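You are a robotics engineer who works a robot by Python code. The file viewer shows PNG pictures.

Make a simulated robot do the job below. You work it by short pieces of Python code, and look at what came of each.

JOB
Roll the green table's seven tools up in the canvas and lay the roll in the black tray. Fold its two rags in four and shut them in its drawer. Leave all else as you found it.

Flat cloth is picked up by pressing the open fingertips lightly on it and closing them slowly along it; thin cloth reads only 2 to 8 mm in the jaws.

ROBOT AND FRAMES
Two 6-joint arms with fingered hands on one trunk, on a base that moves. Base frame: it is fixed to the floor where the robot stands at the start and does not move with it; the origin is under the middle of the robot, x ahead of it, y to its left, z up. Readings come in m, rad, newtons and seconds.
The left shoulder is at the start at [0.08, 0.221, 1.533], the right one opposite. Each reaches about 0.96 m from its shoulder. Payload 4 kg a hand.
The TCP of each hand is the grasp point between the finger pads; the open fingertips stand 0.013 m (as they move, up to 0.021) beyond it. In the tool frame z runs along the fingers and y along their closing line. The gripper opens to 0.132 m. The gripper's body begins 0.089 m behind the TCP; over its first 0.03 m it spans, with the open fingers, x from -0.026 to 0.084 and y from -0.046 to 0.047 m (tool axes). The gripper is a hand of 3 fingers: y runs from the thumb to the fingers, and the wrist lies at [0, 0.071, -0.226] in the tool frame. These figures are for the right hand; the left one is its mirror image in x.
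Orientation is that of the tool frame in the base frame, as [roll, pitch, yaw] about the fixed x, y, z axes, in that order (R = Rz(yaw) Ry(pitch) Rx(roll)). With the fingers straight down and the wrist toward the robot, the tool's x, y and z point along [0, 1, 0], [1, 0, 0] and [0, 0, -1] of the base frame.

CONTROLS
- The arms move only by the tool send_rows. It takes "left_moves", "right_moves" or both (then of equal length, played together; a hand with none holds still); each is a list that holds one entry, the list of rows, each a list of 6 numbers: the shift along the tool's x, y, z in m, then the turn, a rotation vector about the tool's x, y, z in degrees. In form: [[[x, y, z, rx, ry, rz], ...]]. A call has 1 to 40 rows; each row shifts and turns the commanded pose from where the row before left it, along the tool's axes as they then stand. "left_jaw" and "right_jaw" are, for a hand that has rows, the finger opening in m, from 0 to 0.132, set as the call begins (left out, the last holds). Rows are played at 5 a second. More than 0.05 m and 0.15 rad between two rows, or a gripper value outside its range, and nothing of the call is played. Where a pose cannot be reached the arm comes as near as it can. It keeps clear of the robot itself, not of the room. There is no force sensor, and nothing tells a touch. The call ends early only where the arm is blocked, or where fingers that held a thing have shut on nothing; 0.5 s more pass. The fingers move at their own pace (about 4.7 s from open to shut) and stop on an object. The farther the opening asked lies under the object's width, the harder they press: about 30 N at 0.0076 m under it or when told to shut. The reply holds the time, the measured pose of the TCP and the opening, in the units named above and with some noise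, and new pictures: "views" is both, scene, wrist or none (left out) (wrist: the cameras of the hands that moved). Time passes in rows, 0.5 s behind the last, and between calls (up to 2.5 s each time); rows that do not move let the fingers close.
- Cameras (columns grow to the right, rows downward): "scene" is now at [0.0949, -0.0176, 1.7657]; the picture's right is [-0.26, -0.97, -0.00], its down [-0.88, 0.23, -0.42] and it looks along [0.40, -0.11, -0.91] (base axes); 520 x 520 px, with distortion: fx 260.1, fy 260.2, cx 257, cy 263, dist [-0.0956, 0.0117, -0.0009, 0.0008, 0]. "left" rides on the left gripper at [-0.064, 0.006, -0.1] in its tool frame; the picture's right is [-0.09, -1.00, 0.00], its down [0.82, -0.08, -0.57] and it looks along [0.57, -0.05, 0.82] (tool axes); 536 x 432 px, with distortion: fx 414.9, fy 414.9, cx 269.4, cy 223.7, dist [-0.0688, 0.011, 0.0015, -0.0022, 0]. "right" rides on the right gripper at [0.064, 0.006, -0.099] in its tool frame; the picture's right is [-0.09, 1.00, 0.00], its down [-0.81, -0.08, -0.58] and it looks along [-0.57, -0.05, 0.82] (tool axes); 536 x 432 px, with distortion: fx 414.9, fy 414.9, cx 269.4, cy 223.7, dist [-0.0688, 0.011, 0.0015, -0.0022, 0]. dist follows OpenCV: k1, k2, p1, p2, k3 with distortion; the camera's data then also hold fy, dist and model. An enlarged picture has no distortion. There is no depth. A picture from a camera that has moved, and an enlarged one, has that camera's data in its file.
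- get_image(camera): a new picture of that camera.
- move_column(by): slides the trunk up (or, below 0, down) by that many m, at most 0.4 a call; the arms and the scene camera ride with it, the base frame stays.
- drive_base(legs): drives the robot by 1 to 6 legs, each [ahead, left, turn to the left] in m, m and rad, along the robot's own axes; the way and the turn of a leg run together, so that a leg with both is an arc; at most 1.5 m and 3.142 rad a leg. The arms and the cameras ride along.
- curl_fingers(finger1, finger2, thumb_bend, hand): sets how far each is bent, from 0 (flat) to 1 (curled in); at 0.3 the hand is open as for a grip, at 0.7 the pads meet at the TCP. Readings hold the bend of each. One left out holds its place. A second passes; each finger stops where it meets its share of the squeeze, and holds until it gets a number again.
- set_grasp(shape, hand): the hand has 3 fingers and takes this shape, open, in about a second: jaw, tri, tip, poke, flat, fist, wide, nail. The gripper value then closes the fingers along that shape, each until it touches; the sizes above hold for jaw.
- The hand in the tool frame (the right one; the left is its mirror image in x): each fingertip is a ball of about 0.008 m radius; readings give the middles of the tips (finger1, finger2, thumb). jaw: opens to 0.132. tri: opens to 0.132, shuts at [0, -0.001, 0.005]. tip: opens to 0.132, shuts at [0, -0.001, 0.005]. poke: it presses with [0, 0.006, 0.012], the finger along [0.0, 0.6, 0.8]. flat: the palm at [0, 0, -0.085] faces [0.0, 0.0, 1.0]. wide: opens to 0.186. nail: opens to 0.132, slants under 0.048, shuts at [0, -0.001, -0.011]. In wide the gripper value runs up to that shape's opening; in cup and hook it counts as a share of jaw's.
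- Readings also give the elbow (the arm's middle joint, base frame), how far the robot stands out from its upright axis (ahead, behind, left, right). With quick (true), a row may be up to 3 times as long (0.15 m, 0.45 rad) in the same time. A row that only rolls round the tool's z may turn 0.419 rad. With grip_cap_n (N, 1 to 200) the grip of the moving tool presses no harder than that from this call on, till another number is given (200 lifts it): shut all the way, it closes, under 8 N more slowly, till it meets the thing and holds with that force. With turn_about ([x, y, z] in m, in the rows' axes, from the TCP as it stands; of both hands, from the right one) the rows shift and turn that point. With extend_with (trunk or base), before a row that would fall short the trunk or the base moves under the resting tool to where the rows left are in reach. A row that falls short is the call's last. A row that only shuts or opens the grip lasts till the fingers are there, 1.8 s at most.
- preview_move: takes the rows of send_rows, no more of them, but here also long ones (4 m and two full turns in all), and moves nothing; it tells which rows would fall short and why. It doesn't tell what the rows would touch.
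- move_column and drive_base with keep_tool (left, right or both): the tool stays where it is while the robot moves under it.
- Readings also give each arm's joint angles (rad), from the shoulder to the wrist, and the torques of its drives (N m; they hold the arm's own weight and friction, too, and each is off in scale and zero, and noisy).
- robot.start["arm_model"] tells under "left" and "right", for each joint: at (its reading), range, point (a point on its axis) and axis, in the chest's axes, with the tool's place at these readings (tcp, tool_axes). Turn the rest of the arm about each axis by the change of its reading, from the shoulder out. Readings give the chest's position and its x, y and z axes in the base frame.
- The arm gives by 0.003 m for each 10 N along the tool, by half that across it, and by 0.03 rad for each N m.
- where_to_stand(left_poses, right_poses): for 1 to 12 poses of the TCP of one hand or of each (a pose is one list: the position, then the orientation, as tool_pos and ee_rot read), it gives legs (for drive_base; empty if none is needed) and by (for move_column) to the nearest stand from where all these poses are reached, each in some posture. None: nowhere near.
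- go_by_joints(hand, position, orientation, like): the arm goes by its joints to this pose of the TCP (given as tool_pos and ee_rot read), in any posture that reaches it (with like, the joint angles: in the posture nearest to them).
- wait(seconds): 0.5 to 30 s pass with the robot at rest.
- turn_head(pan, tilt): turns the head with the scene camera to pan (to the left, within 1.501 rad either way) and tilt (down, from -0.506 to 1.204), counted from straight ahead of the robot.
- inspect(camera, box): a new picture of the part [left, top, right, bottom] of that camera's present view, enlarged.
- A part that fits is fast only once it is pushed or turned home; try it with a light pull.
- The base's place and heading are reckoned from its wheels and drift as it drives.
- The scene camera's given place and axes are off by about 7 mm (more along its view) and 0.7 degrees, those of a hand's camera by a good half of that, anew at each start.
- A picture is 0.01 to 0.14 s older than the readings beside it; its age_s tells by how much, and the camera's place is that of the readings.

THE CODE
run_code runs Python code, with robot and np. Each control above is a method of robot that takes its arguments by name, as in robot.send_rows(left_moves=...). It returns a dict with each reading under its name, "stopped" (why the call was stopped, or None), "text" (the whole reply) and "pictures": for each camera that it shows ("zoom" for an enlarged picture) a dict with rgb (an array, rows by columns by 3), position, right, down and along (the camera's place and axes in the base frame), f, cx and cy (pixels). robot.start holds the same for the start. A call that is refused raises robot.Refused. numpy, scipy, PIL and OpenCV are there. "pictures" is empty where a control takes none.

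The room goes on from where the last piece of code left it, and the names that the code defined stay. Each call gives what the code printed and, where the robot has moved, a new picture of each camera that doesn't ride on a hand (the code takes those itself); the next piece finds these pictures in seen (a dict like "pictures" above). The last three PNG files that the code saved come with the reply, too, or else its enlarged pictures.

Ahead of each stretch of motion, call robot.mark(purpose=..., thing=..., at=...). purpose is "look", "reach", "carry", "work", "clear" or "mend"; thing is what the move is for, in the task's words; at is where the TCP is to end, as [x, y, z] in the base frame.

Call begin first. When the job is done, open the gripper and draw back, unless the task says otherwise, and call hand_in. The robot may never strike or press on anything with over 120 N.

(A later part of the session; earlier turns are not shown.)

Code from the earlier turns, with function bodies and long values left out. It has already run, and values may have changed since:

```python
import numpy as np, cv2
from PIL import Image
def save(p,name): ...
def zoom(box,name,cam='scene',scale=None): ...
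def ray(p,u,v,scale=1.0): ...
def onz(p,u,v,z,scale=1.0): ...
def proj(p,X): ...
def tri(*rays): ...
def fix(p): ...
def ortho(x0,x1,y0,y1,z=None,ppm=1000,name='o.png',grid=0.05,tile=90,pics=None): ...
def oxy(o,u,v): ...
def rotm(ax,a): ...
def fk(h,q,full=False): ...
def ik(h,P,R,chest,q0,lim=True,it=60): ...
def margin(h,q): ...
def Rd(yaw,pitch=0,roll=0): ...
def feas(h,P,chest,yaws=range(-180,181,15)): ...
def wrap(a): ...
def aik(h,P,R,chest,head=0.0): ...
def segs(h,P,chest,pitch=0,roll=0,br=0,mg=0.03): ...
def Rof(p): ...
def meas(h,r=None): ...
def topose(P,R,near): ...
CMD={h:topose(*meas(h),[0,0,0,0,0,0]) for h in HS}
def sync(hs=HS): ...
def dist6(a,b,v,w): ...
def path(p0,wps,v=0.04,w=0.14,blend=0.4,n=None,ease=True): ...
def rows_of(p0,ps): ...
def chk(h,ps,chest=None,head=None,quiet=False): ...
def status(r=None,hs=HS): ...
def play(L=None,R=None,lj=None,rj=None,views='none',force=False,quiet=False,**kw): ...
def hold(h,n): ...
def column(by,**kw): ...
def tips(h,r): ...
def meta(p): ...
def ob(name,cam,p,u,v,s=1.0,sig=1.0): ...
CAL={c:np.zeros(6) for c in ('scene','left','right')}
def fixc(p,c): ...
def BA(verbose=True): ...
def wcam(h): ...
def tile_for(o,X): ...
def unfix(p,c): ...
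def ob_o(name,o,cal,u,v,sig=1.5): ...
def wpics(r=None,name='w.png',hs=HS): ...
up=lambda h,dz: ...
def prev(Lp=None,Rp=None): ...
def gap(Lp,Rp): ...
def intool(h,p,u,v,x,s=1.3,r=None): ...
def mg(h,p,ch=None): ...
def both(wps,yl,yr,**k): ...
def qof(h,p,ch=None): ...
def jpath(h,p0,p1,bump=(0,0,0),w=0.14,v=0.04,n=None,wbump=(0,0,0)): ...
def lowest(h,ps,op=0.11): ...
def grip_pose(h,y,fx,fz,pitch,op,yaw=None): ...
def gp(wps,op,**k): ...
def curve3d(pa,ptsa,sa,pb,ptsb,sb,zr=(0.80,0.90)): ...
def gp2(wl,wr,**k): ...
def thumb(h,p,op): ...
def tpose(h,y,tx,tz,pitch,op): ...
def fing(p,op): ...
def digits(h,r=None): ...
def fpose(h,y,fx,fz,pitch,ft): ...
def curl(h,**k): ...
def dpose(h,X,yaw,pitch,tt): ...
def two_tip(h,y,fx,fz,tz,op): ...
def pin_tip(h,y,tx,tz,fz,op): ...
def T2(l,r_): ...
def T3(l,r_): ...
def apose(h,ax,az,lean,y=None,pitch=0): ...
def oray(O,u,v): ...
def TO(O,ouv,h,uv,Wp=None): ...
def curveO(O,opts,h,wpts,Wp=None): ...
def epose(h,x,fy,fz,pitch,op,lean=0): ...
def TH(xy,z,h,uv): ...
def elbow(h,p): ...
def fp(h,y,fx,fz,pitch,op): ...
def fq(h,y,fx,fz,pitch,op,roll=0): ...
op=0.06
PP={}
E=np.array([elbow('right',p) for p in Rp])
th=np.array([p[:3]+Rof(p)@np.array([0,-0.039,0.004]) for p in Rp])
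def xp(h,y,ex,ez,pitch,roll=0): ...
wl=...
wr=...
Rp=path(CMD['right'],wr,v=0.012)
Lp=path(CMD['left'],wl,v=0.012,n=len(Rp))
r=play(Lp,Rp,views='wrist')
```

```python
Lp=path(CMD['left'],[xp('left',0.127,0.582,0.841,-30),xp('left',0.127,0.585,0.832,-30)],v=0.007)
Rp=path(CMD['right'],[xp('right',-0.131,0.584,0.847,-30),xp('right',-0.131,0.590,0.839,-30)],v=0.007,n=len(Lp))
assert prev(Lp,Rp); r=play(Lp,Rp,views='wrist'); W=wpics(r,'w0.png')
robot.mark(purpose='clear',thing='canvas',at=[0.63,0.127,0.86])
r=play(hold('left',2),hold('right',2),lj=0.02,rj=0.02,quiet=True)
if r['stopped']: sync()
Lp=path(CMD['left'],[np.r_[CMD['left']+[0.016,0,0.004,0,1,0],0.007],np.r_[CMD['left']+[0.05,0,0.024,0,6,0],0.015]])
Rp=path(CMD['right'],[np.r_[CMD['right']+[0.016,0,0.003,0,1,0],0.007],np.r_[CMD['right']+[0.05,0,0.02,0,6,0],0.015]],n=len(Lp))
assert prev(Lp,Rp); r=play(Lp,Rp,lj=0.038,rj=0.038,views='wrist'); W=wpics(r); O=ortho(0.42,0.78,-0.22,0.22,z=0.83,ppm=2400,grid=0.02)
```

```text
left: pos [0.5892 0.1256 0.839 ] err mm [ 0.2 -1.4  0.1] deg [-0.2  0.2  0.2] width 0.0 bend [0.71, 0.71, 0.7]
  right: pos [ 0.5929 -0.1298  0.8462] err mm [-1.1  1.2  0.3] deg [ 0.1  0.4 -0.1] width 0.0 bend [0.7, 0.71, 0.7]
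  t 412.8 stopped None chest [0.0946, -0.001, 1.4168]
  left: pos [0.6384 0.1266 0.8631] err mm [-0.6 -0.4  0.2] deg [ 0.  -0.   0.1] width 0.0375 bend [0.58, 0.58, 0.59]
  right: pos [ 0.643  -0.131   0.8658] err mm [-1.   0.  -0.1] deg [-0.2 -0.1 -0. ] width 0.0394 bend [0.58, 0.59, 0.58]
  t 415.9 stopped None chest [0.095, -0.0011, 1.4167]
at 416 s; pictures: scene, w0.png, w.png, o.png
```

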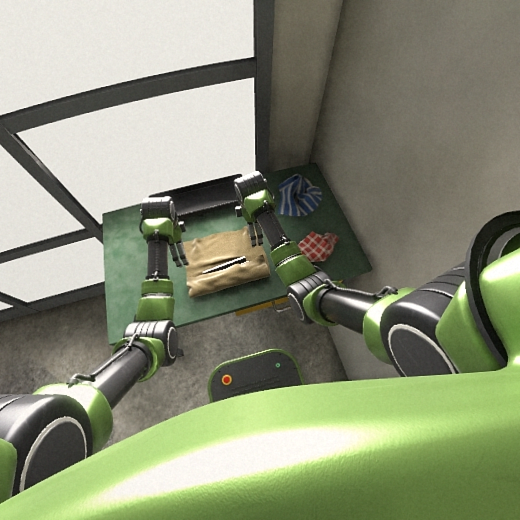

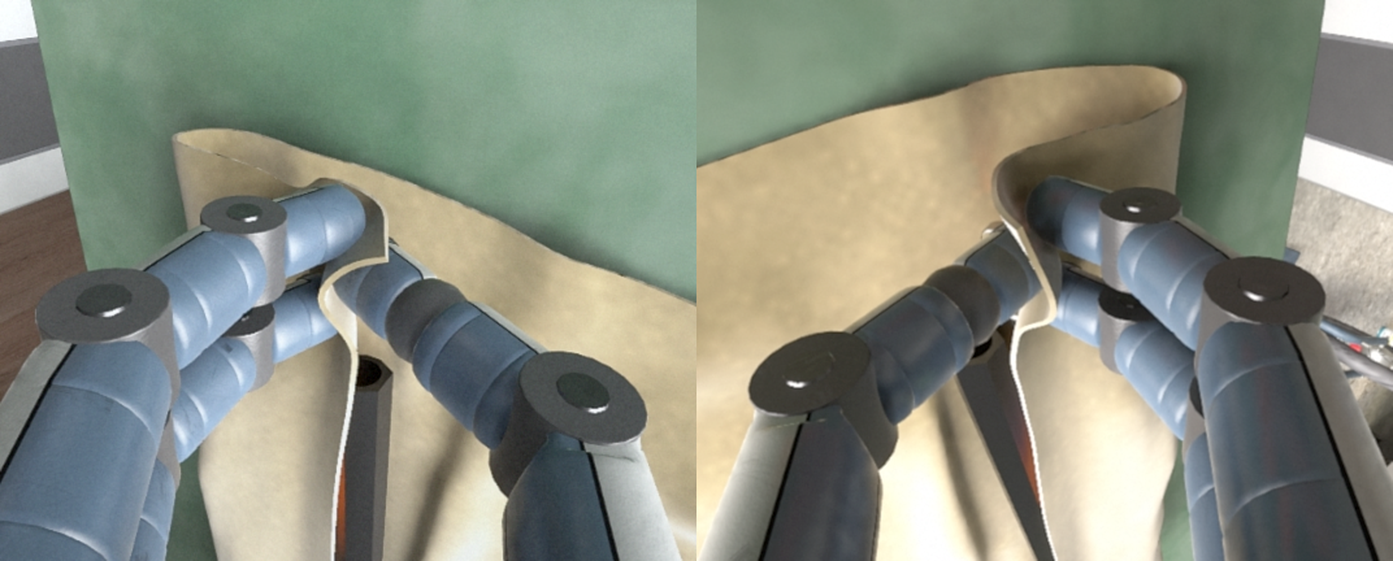

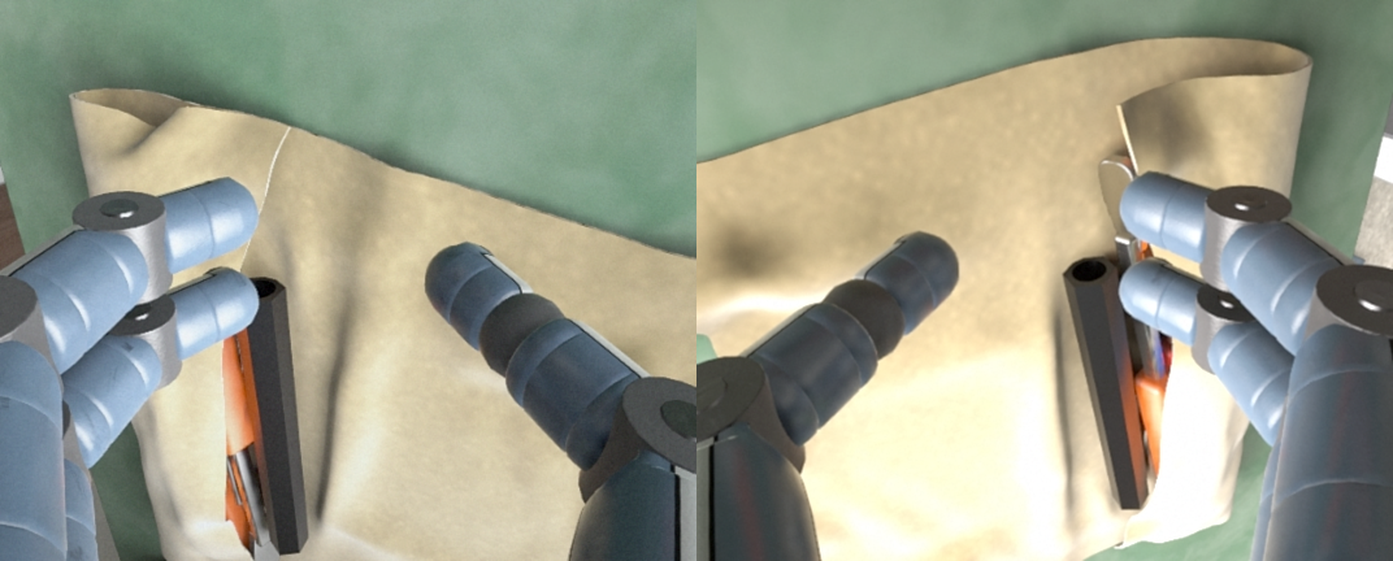

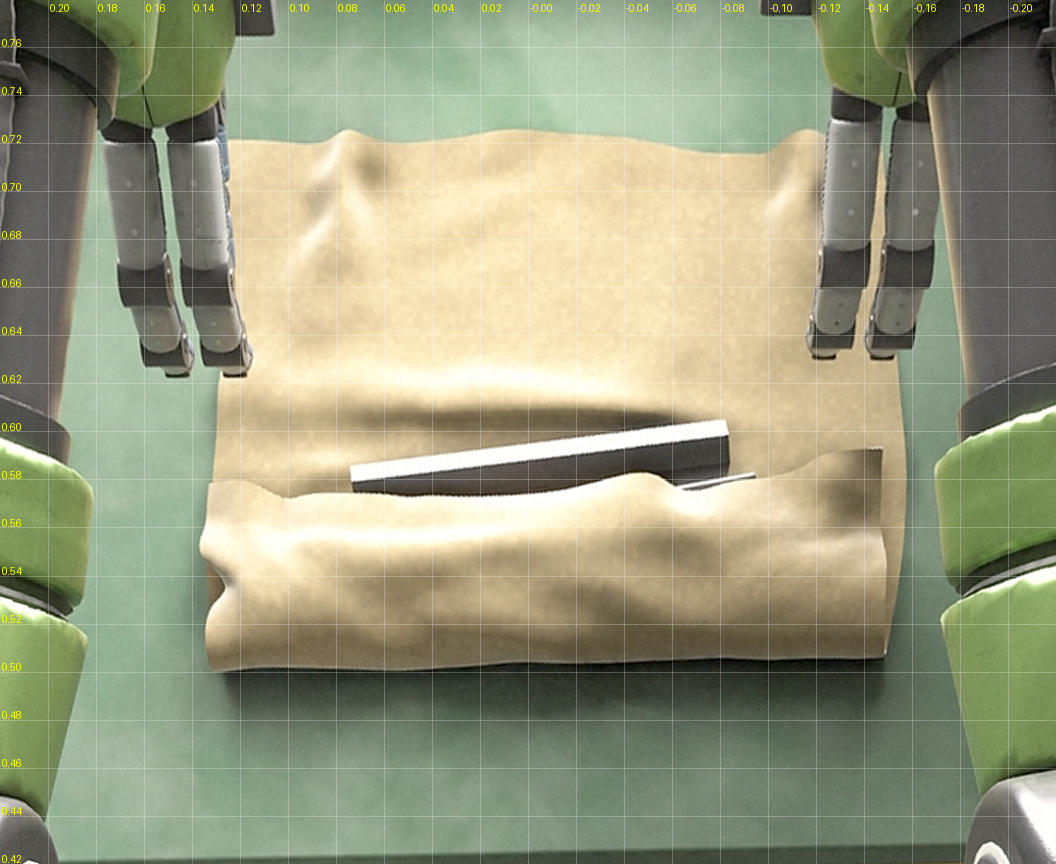

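```python
YW={'left':90,'right':-90}
robot.mark(purpose='reach',thing='canvas',at=[0.719,0.085,0.814])
Lp=jpath('left',CMD['left'],(0.719,0.086,0.842,90,0,0),bump=(0,0.09,0.05)); Rp=jpath('right',CMD['right'],(0.716,-0.088,0.842,-90,0,0),bump=(0,-0.07,0.055),n=len(Lp))
if len(Rp)>len(Lp): Lp=jpath('left',CMD['left'],(0.719,0.086,0.842,90,0,0),bump=(0,0.09,0.05),n=len(Rp))
print(len(Lp),len(Rp)); chk('left',Lp); chk('right',Rp); gap(Lp,Rp); print(lowest('right',Rp,0.04)); print(lowest('left',Lp,0.04)['zmin'].min())
assert prev(Lp,Rp) and gap(Lp,Rp)>0.02
r=play(Lp,Rp,views='wrist'); W=wpics(r); O=ortho(0.42,0.78,-0.22,0.22,z=0.815,ppm=2400,grid=0.02)
```

```text
36 36
  chk left: 36 rows, min margin 0.08 at row 0 [   0.64     0.136    0.868 -177.093  -24.346    1.75 ], max joint step 0.17
  chk right: 36 rows, min margin 0.07 at row 0 [  0.645  -0.138   0.872 177.094 -24.341  -1.753], max joint step 0.17
  hands gap min 0.064 at row 35
{'zmin': array([0.848, 0.854, 0.858, 0.862, 0.865, 0.867, 0.869, 0.871, 0.872, 0.872, 0.869, 0.867, 0.864, 0.863, 0.861, 0.86 , 0.86 , 0.86 , 0.86 , 0.862,
       0.864, 0.866, 0.869, 0.87 , 0.869, 0.868, 0.866, 0.864, 0.862, 0.859, 0.856, 0.852, 0.848, 0.842, 0.835, 0.829]), 'xmax': np.float64(0.8060000292150737), 'ymin': np.float64(-0.38836814296623007)}
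0.829
  hands gap min 0.064 at row 35
  left: pos [0.7189 0.0853 0.8418] err mm [-0.1 -0.7 -0.2] deg [0.  0.3 0.2] width 0.0375 bend [0.58, 0.58, 0.59]
  right: pos [ 0.7155 -0.0874  0.8425] err mm [-0.5  0.6  0.5] deg [-0.1  0.1 -0.1] width 0.0397 bend [0.58, 0.59, 0.58]
  t 423.7 stopped None chest [0.0957, -0.0012, 1.4167]
at 424 s; pictures: scene, w.png, o.png
```

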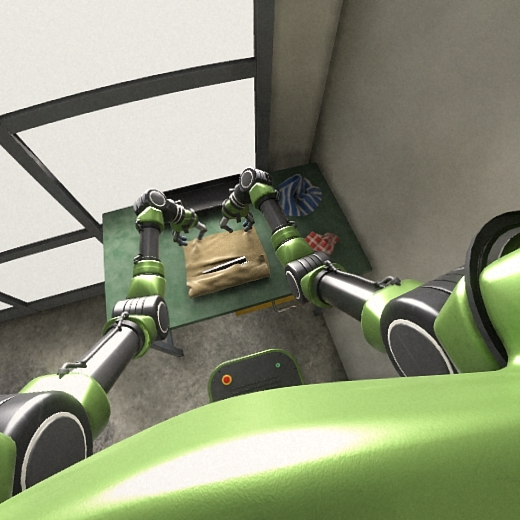

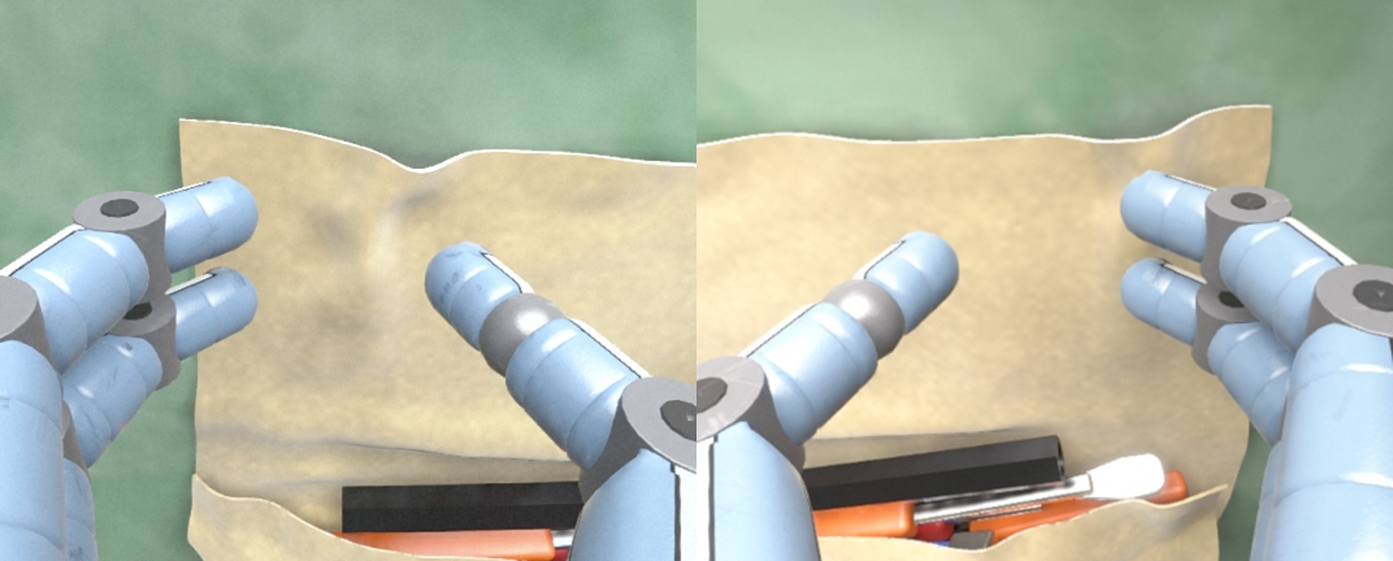

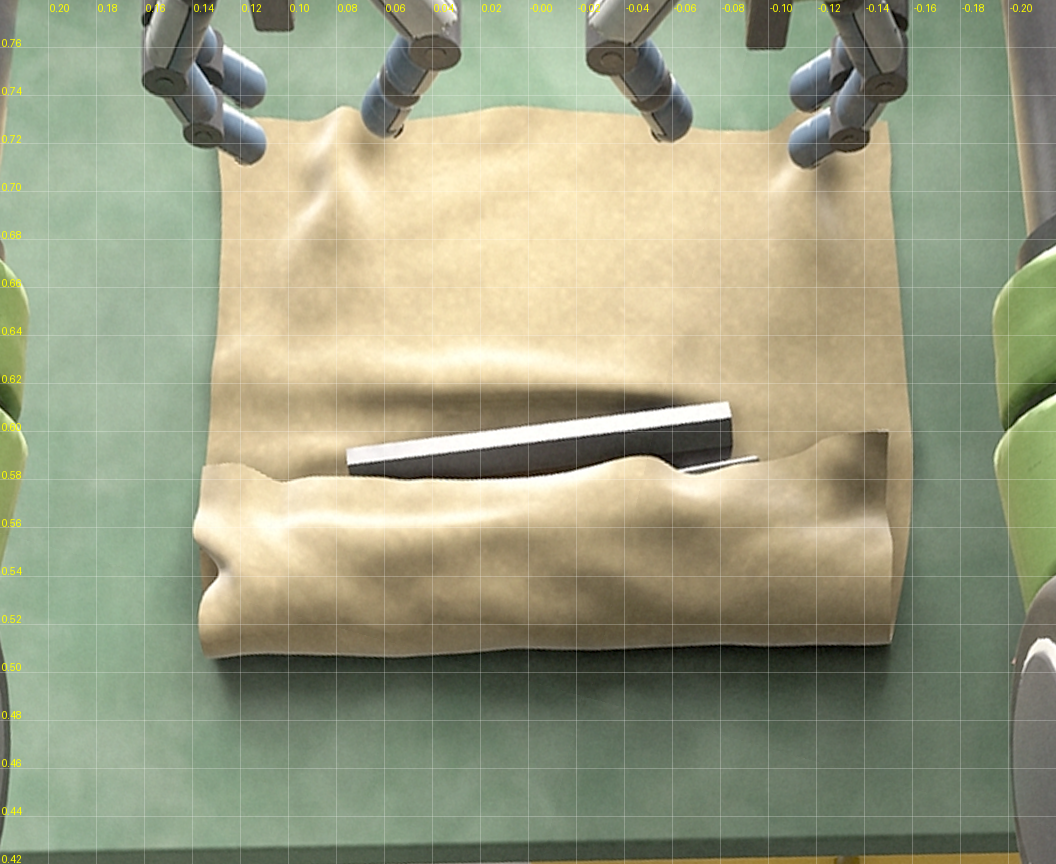

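```python
print([np.round(onz(W['left'],u,v,0.803,1.3)[:2],3).tolist() for u,v in [(180,119),(260,124),(330,138),(500,151),(600,155)]])
print([np.round(onz(W['right'],u-697,v,0.803,1.3)[:2],3).tolist() for u,v in [(850,140),(950,141),(1050,134),(1140,139),(1271,105)]])
Lp=path(CMD['left'],[(0.719,0.085,0.822,90,0,0,0.01),(0.719,0.085,0.8138,90,0,0,0.004)])
Rp=path(CMD['right'],[(0.715,-0.088,0.822,-90,0,0,0.01),(0.715,-0.088,0.8135,-90,0,0,0.004)],n=len(Lp))
assert prev(Lp,Rp); r=play(Lp,Rp)
Lp=path(CMD['left'],[CMD['left']+[0,-0.014,0,0,0,0]],n=10,ease=False); Rp=path(CMD['right'],[CMD['right']+[0,0.014,0,0,0,0]],n=10,ease=False)
Lp+= [Lp[-1]]*4; Rp+=[Rp[-1]]*4
assert prev(Lp,Rp); r=play(Lp,Rp,lj=0,rj=0,grip_cap_n=7,views='wrist'); W=wpics(r)
```

```text
[[0.739, 0.13], [0.739, 0.109], [0.737, 0.091], [0.738, 0.045], [0.74, 0.017]]
[[0.737, -0.037], [0.734, -0.064], [0.733, -0.091], [0.73, -0.116], [0.736, -0.151]]
  left: pos [0.7188 0.0843 0.8152] err mm [-0.2 -0.7  1.4] deg [0.  0.1 0.1] width 0.0378 bend [0.59, 0.58, 0.59]
  right: pos [ 0.7145 -0.0871  0.8145] err mm [-0.5  0.9  1. ] deg [-0.   0.  -0.1] width 0.0397 bend [0.58, 0.59, 0.58]
  t 425.2 stopped None chest [0.0947, -0.0012, 1.4169]
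  left: pos [0.7188 0.0697 0.8139] err mm [-0.2 -1.3  0.1] deg [-0.2  0.2  0.1] width 0.0062 bend [0.74, 0.74, 0.63]
  right: pos [ 0.715  -0.0726  0.8155] err mm [0.  1.4 2. ] deg [ 0.1  0.1 -0.1] width 0.0 bend [0.7, 0.71, 0.7]
  t 428.1 stopped None chest [0.0948, -0.0011, 1.4167]
at 428 s; pictures: scene, w.png
```

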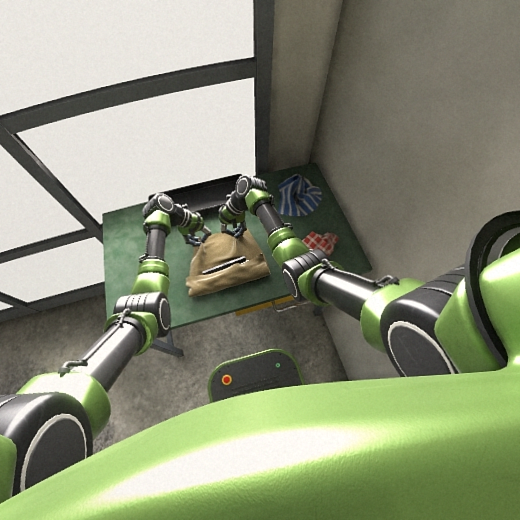

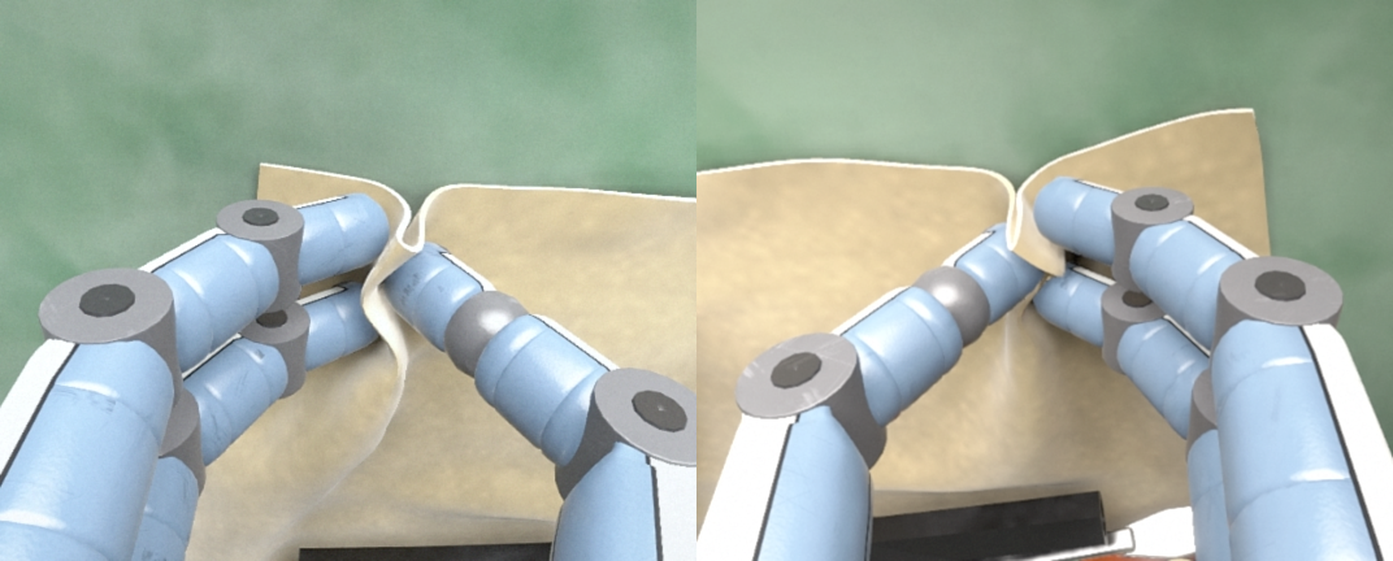

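```python
YS={'left':0.072,'right':-0.074}
robot.mark(purpose='work',thing='canvas',at=[0.45,0.072,0.84])
wl=[apose('left',0.704,0.84,3),apose('left',0.680,0.888,10),apose('left',0.640,0.922,18),apose('left',0.598,0.936,26)]
wr=[apose('right',0.698,0.835,3),apose('right',0.675,0.877,10),apose('right',0.638,0.909,18),apose('right',0.598,0.923,26)]
Lp=path(CMD['left'],wl,v=0.014); Rp=path(CMD['right'],wr,v=0.014,n=len(Lp)); print(len(Lp),len(Rp)); gap(Lp,Rp)
assert prev(Lp,Rp); r=play(Lp,Rp,grip_cap_n=18,views='wrist'); W=wpics(r); O=ortho(0.42,0.78,-0.22,0.22,z=0.825,ppm=2400,grid=0.02)
```

```text
15 15
  hands gap min 0.035 at row 0
  left: pos [0.6067 0.0711 0.9461] err mm [ 0.1 -0.9  0.3] deg [-0.3  0.2 -0.2] width 0.0043 bend [0.75, 0.75, 0.64]
  right: pos [ 0.6066 -0.0733  0.9333] err mm [0.  0.7 0.5] deg [ 0.1  0.1 -0.1] width 0.0 bend [0.7, 0.71, 0.7]
  t 431.6 stopped None chest [0.0935, -0.0012, 1.4168]
at 432 s; pictures: scene, w.png, o.png
```

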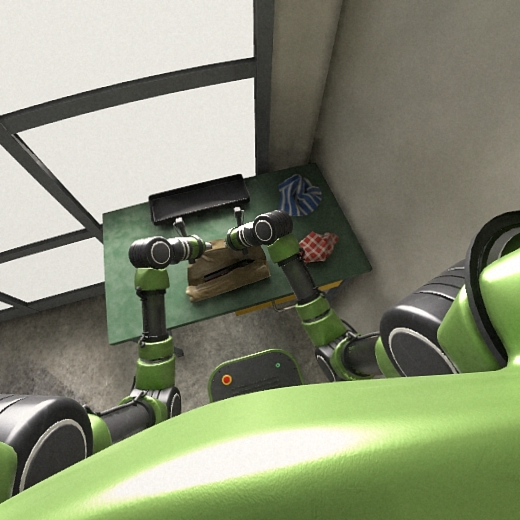

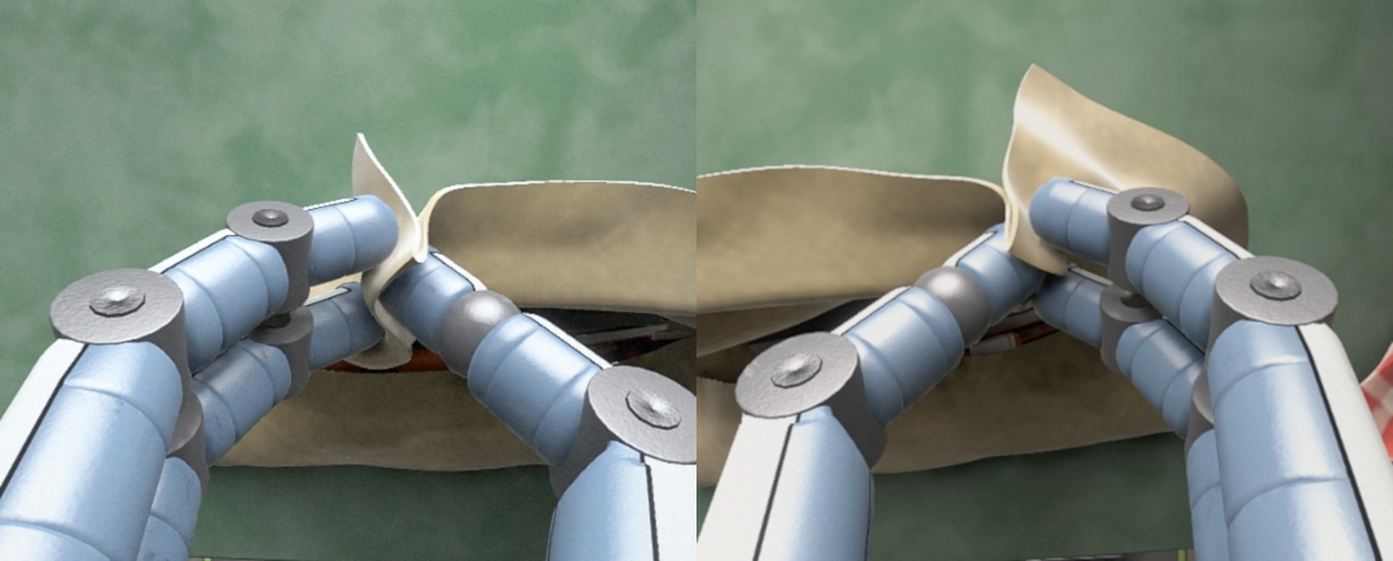

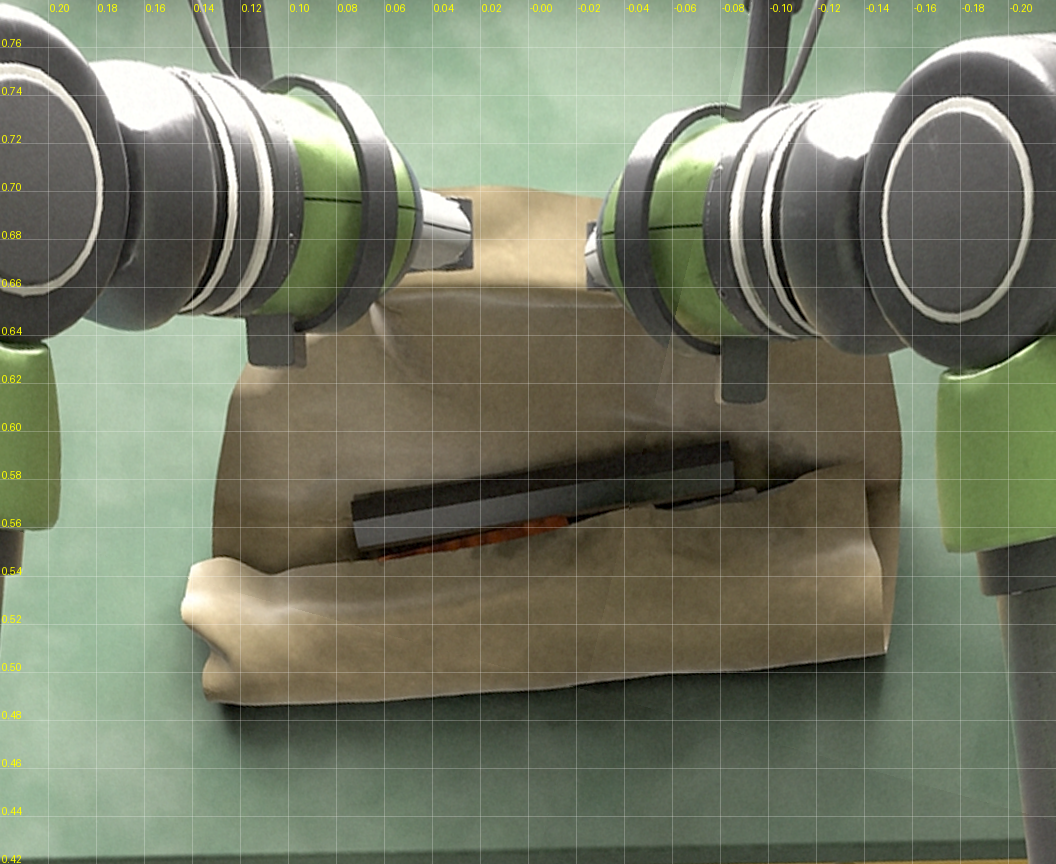

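```python
def arc(h,cx,cz,L,angs,leans,r_=0.012):
    out=[]
    for a,l in zip(angs,leans):
        t=np.radians(a); n=np.array([np.sin(t),-np.cos(t)]); d=np.array([np.cos(t),np.sin(t)])
        Lk=L(a) if callable(L) else L
        P=np.array([cx,cz])+r_*n+d*(Lk-r_*(t-np.pi/2)); out.append(apose(h,P[0],P[1],l))
    return out
an=[100,120,140,160,174]; le=[30,36,42,48,52]
wl=arc('left',0.562,0.826,0.111,an,le)+[apose('left',0.471,0.834,54)]
wr=arc('right',0.577,0.824,lambda a:0.111,an,le)+[apose('right',0.487,0.834,54)]
print(np.round(wl,3)); print(np.round(wr,3))
Lp=path(CMD['left'],wl,v=0.014); Rp=path(CMD['right'],wr,v=0.014,n=len(Lp)); print(len(Lp),len(Rp)); gap(Lp,Rp); chk('left',Lp); chk('right',Rp)
print(lowest('left',Lp,0.0)['zmin'].min(), np.round(elbow('right',Rp[-1]),3), prev(Lp,Rp))
```

```text
[[  0.563   0.072   0.946  90.      0.    -30.   ]
 [  0.527   0.072   0.934  90.      0.    -36.   ]
 [  0.498   0.072   0.912  90.      0.    -42.   ]
 [  0.48    0.072   0.882  90.      0.    -48.   ]
 [  0.474   0.072   0.86   90.      0.    -52.   ]
 [  0.474   0.072   0.847  90.      0.    -54.   ]]
[[  0.578  -0.074   0.944 -90.      0.     30.   ]
 [  0.542  -0.074   0.932 -90.      0.     36.   ]
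 [  0.513  -0.074   0.91  -90.      0.     42.   ]
 [  0.495  -0.074   0.88  -90.      0.     48.   ]
 [  0.489  -0.074   0.858 -90.      0.     52.   ]
 [  0.49   -0.074   0.847 -90.      0.     54.   ]]
15 15
  hands gap min 0.036 at row 2
  chk left: 15 rows, min margin 0.33 at row 6 [  0.522   0.072   0.93   90.      0.    -37.008], max joint step 0.11
  chk right: 15 rows, min margin 0.36 at row 6 [  0.532  -0.074   0.924 -90.      0.     38.073], max joint step 0.09
0.826 [ 0.02  -0.305  1.082] True
at 433 s; pictures: scene
```

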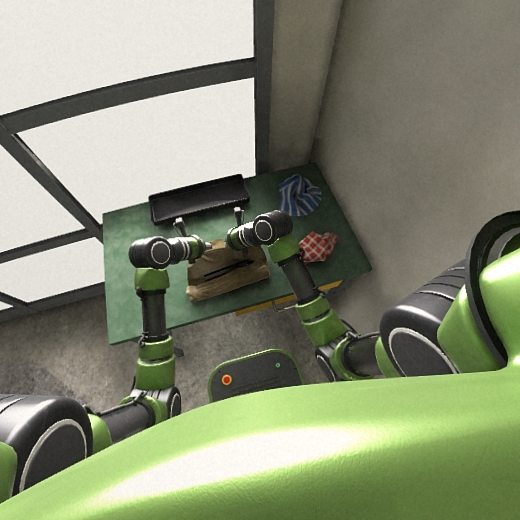

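```python
r=play(Lp,Rp,views='wrist'); W=wpics(r); O=ortho(0.42,0.70,-0.22,0.22,z=0.83,ppm=2400,grid=0.02)
```

```text
left: pos [0.4734 0.0714 0.8481] err mm [-0.6 -0.6  1.5] deg [0.  0.  0.1] width 0.0043 bend [0.75, 0.75, 0.64]
  right: pos [ 0.4879 -0.0735  0.8467] err mm [-2.1  0.5  0.1] deg [-0.3 -0.   0.1] width 0.0 bend [0.7, 0.71, 0.7]
  t 437.0 stopped None chest [0.0915, -0.0011, 1.4168]
at 437 s; pictures: scene, w.png, o.png
```

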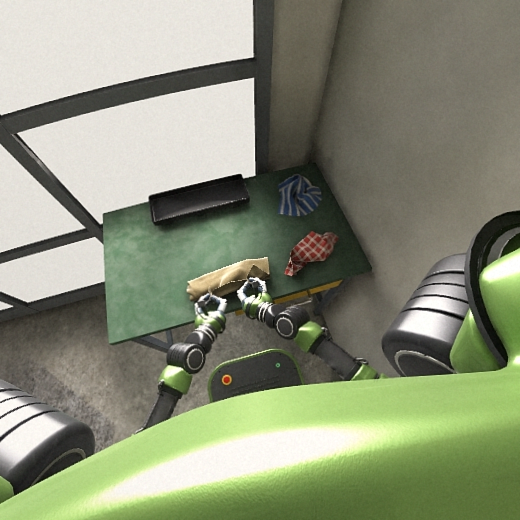

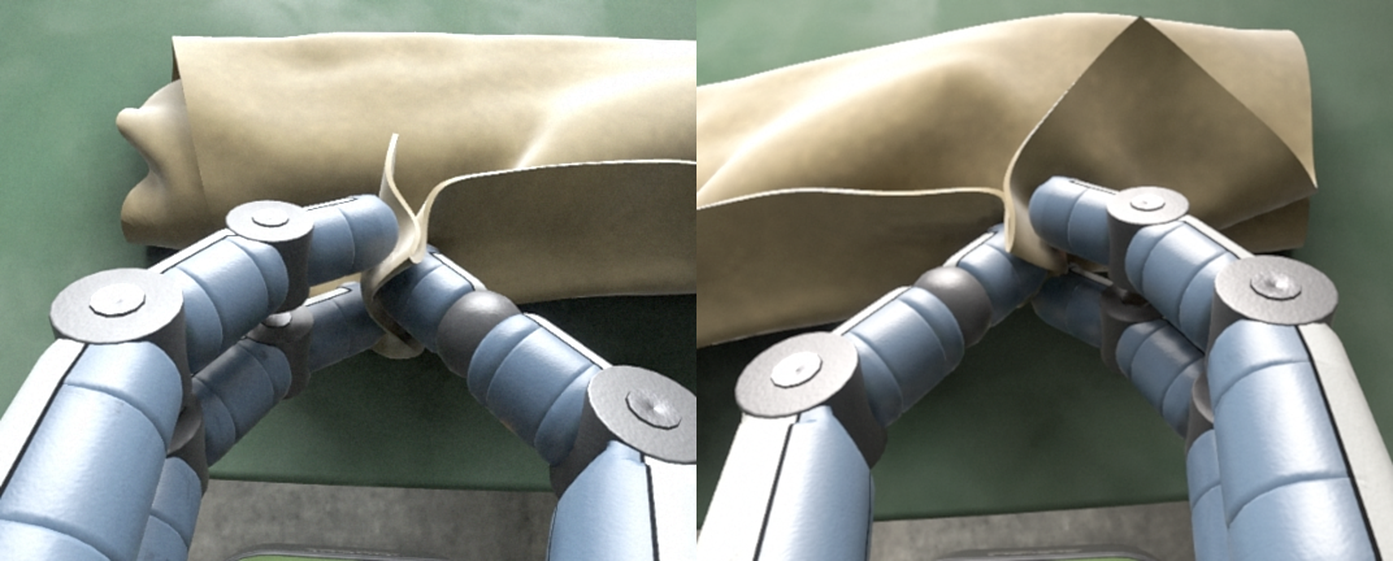

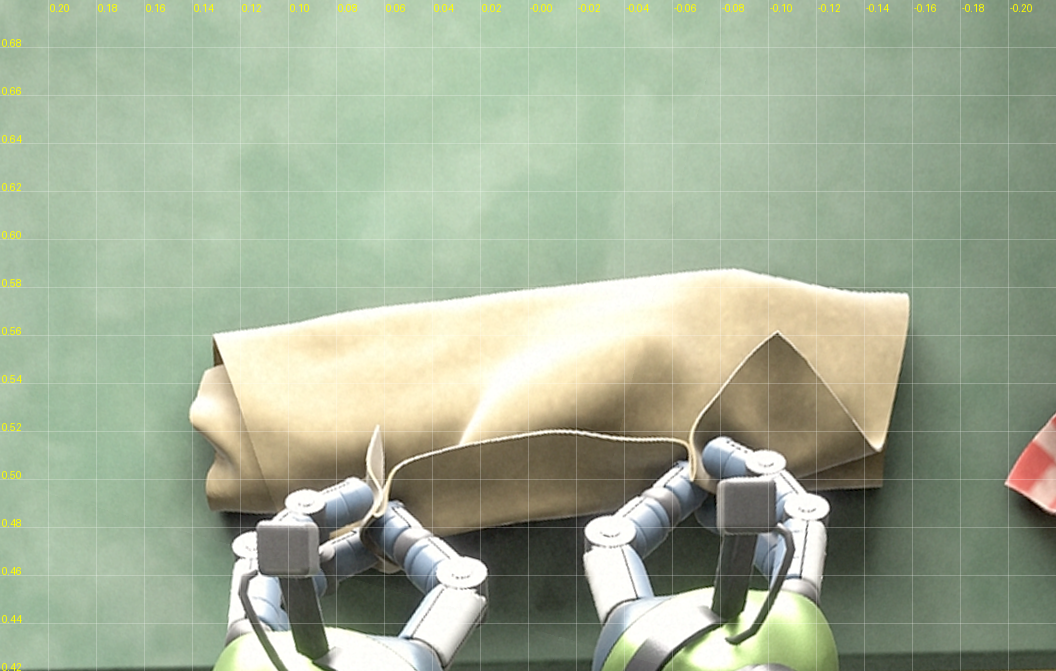

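```python
robot.mark(purpose='reach',thing='roll',at=[0.545,-0.145,0.84])
r=play(None,hold('right',3),rj=0.03,quiet=True)
if r['stopped']: sync(['right'])
Rp=path(CMD['right'],[(0.466,-0.078,0.858,-90,0,50,0.01),(0.462,-0.12,0.89,-90,8,35),(0.51,-0.172,0.895,-90,20,12),(0.545,-0.178,0.872,-90,25,0)],v=0.025)
print(len(Rp)); chk('right',Rp); gap([CMD['left']],Rp); print(np.array([elbow('right',p) for p in Rp])[:,1].min())
assert prev(None,Rp); r=play(None,Rp,rj=0.05,views='wrist'); W=wpics(r); O=ortho(0.42,0.70,-0.22,0.22,z=0.83,ppm=2400,grid=0.02)
```

```text
11
  chk right: 11 rows, min margin 0.11 at row 10 [  0.545  -0.178   0.872 -90.     25.      0.   ], max joint step 0.29
  hands gap min 0.038 at row 0
-0.3119911623143864
  right: pos [ 0.5443 -0.1768  0.8719] err mm [-0.7  1.2 -0.1] deg [-0.1  0.1  0.2] width 0.0499 bend [0.55, 0.55, 0.55]
  t 441.9 stopped None chest [0.0925, -0.0012, 1.4168]
at 442 s; pictures: scene, w.png, o.png
```

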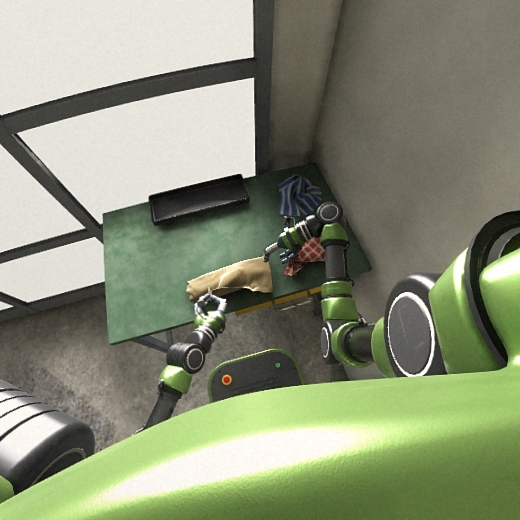

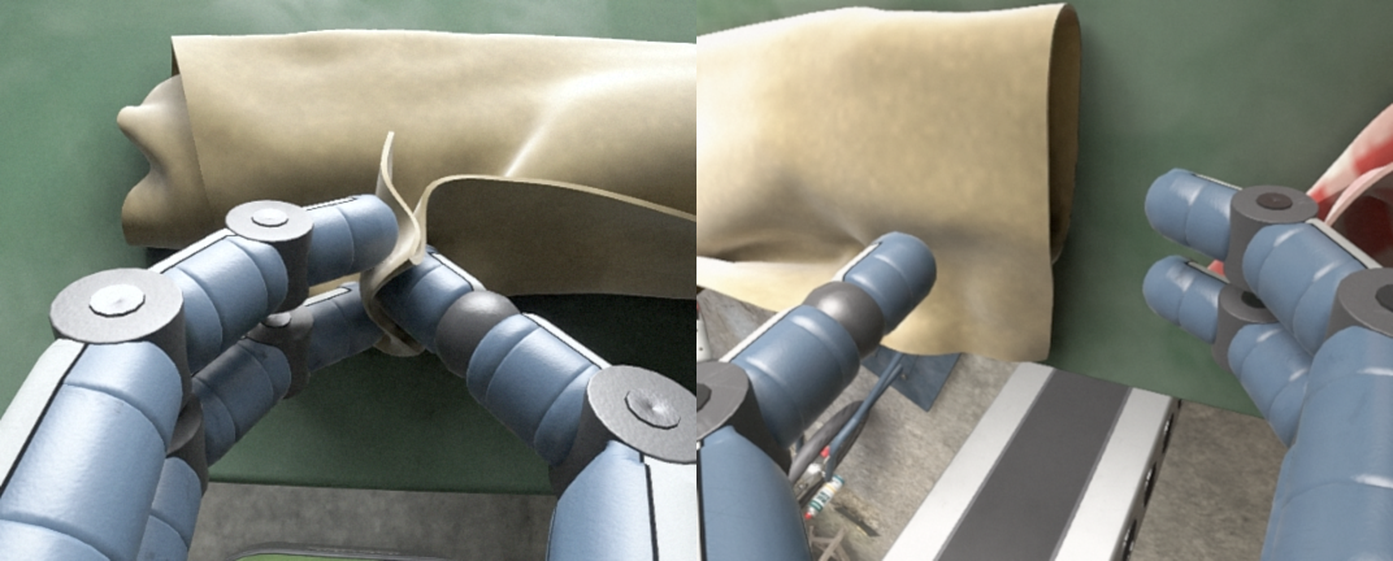

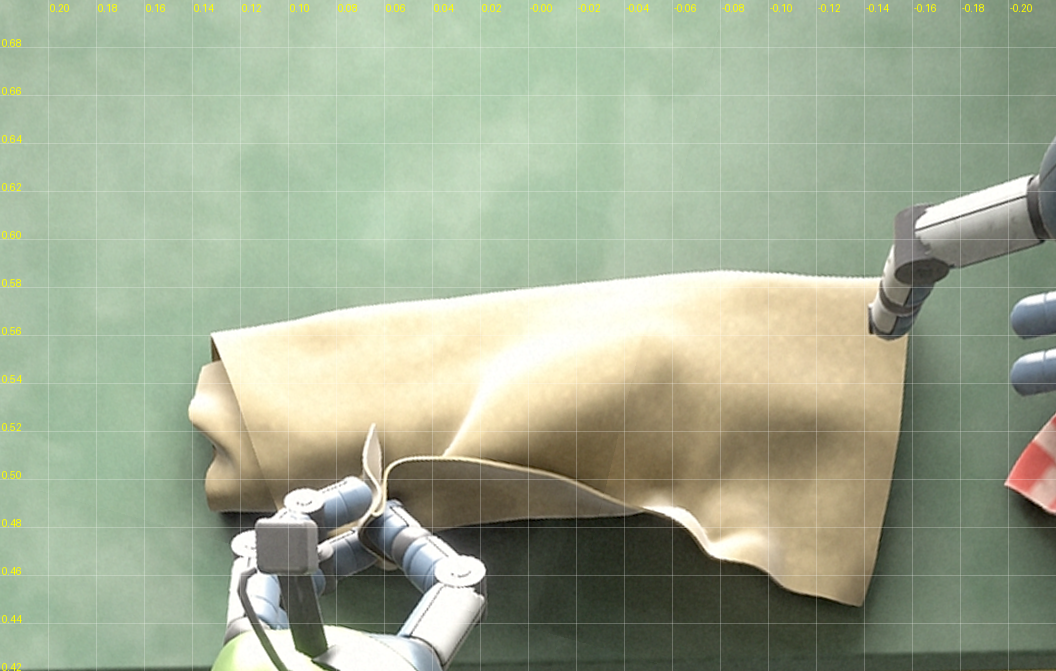

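```python
p=epose('right',0.548,-0.192,0.822,33,0.05); print(np.round(p,3),mg('right',p))
Rp=path(CMD['right'],[p],v=0.012); assert prev(None,Rp)
r=play(None,Rp,views='wrist'); W=wpics(r); z=zoom([170,0,400,260],'z.png',cam='right',scale=2)
o=(255*(np.asarray(z['rgb'])/255.)**0.55).astype(np.uint8); Image.fromarray(o).resize((o.shape[1]*2,o.shape[0]*2),Image.LANCZOS).save('z.png'); Z=fixc(z,CAL['right'])
```

```text
[  0.548  -0.167   0.844 -90.     33.      0.   ] 0.14
  right: pos [ 0.5478 -0.1665  0.8437] err mm [-0.2  0.5 -0.5] deg [ 0.1 -0.1 -0.1] width 0.0499 bend [0.55, 0.55, 0.55]
  t 443.9 stopped None chest [0.0927, -0.0013, 1.4168]
at 444 s; pictures: scene, w.png, z.png
```

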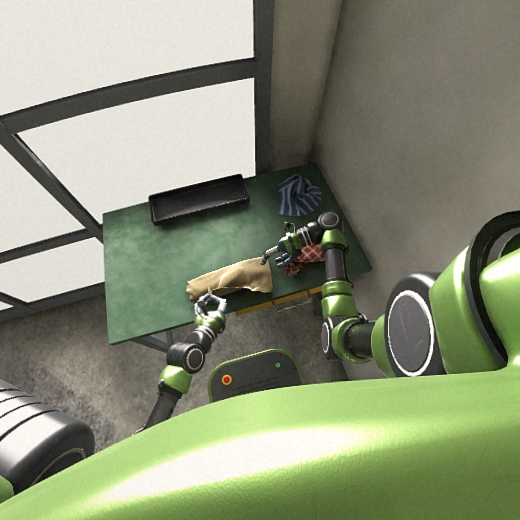

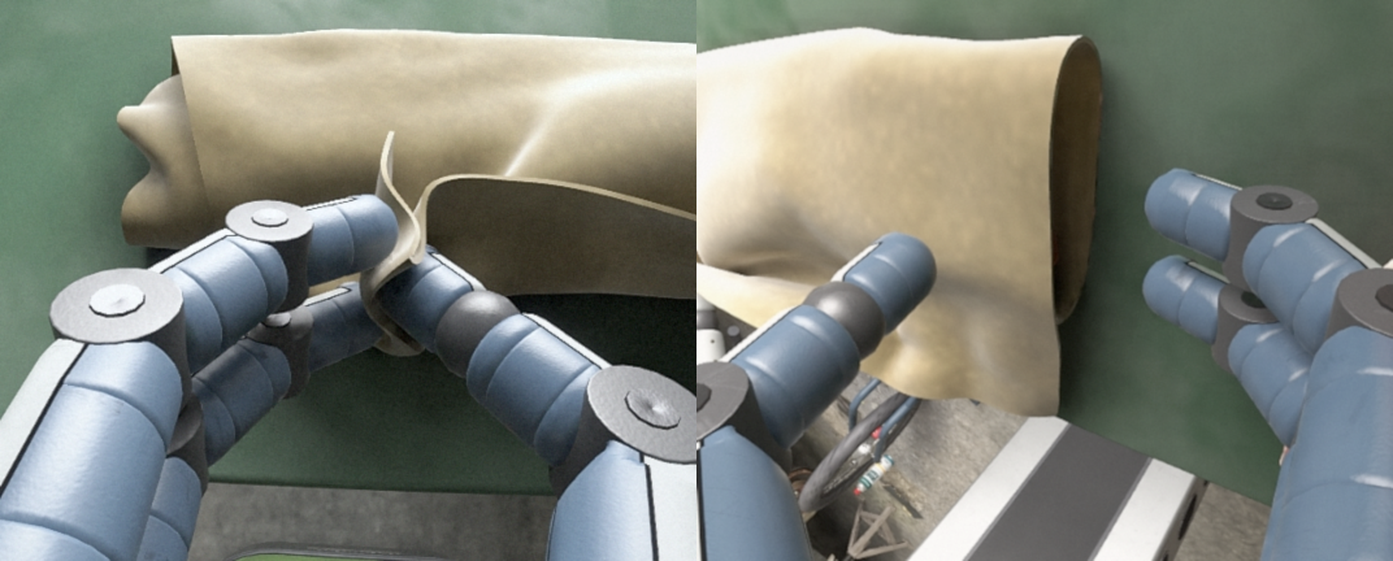

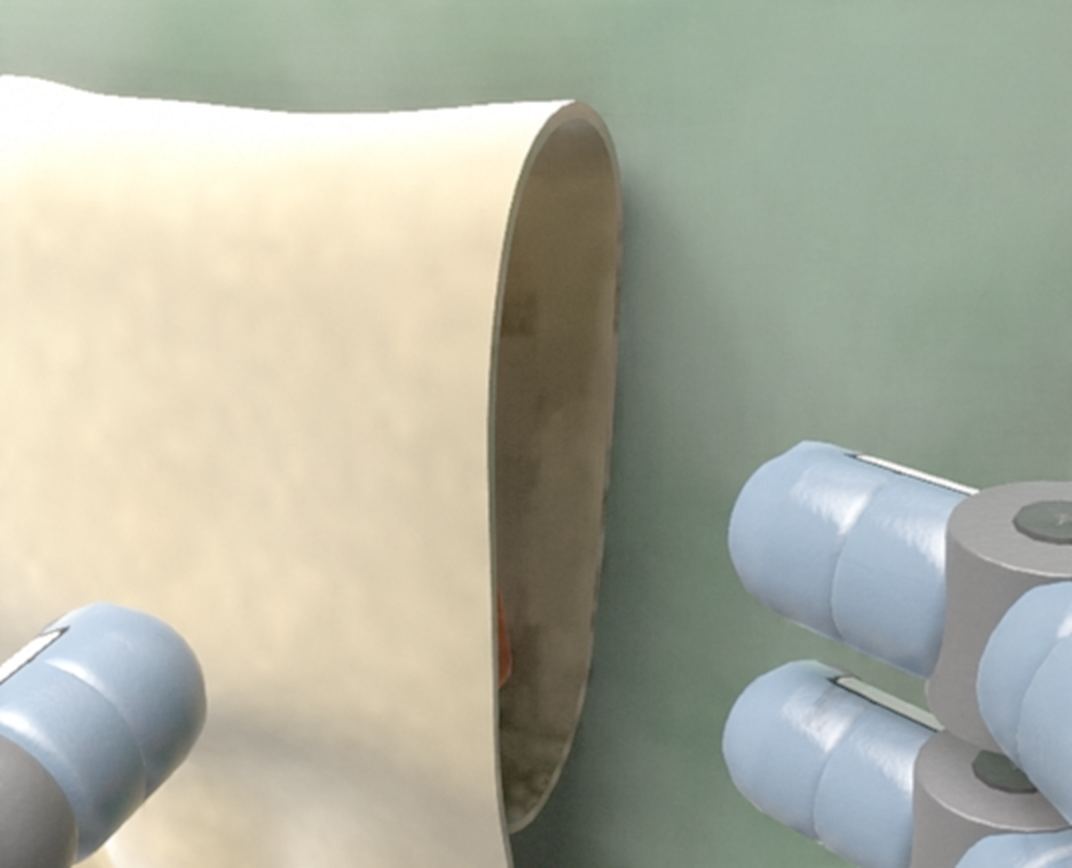

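```python
O=ortho(0.42,0.70,-0.22,0.22,z=0.83,ppm=2400,grid=0.02)
edge=[(1078,37),(1062,60),(1053,110),(1049,180),(1050,250),(1054,310),(1060,360),(1058,414)]
print(curveO(O,[(908,300),(906,350),(902,400),(896,450),(887,500),(875,550),(863,603)],'right',edge))
print('bottom',[np.round(onz(W['right'],u-697,v,0.8025,1.3)[:2],3).tolist() for u,v in [(1101,90),(1098,160),(1092,230),(1085,280),(1075,305),(1062,322)]])
print('orange',[np.round(onz(Z,u,v,z_,2),3).tolist() for u,v in [(505,600),(510,680)] for z_ in (0.805,0.815)])
```

```text
[[ 0.5785 -0.1596  0.8225  0.3677]
 [ 0.5559 -0.1582  0.826   0.712 ]
 [ 0.535  -0.1565  0.826   0.7842]
 [ 0.515  -0.1544  0.8235  0.3493]
 [ 0.4959 -0.1514  0.8185  0.5638]
 [ 0.4761 -0.147   0.8145  0.3543]
 [ 0.4547 -0.1424  0.811   0.352 ]]
bottom [[0.577, -0.161], [0.557, -0.159], [0.535, -0.156], [0.515, -0.153], [0.504, -0.148], [0.494, -0.142]]
orange [[0.533, -0.145, 0.805], [0.54, -0.152, 0.815], [0.521, -0.145, 0.805], [0.529, -0.152, 0.815]]
at 444 s; pictures: o.png
```

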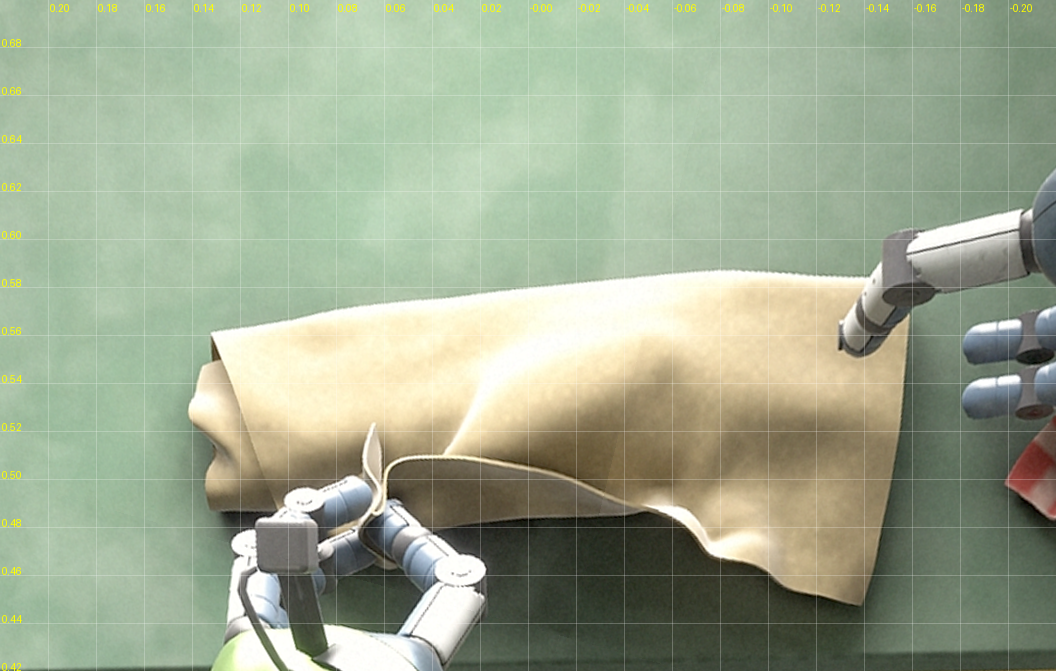

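```python
wp=[np.r_[epose('right',0.536,-0.172,0.8140,35,0.05),0.008],np.r_[epose('right',0.534,-0.155,0.8128,35,0.05),0.005],np.r_[epose('right',0.534,-0.131,0.8122,35,0.05),0.005]]
Rp=path(CMD['right'],wp); chk('right',Rp); print(lowest('right',Rp,0.05)['zmin'].min()); assert prev(None,Rp)
r=play(None,Rp,views='wrist'); W=wpics(r); O=ortho(0.42,0.70,-0.22,0.22,z=0.83,ppm=2400,grid=0.02)
```

```text
chk right: 13 rows, min margin 0.14 at row 0 [  0.546  -0.164   0.843 -90.     33.312   0.   ], max joint step 0.01
0.804
  right: pos [ 0.5333 -0.1065  0.835 ] err mm [-0.7  0.3 -0.2] deg [-0.3  0.2  0. ] width 0.0502 bend [0.55, 0.55, 0.55]
  t 447.1 stopped None chest [0.0925, -0.0013, 1.4168]
at 447 s; pictures: scene, w.png, o.png
```

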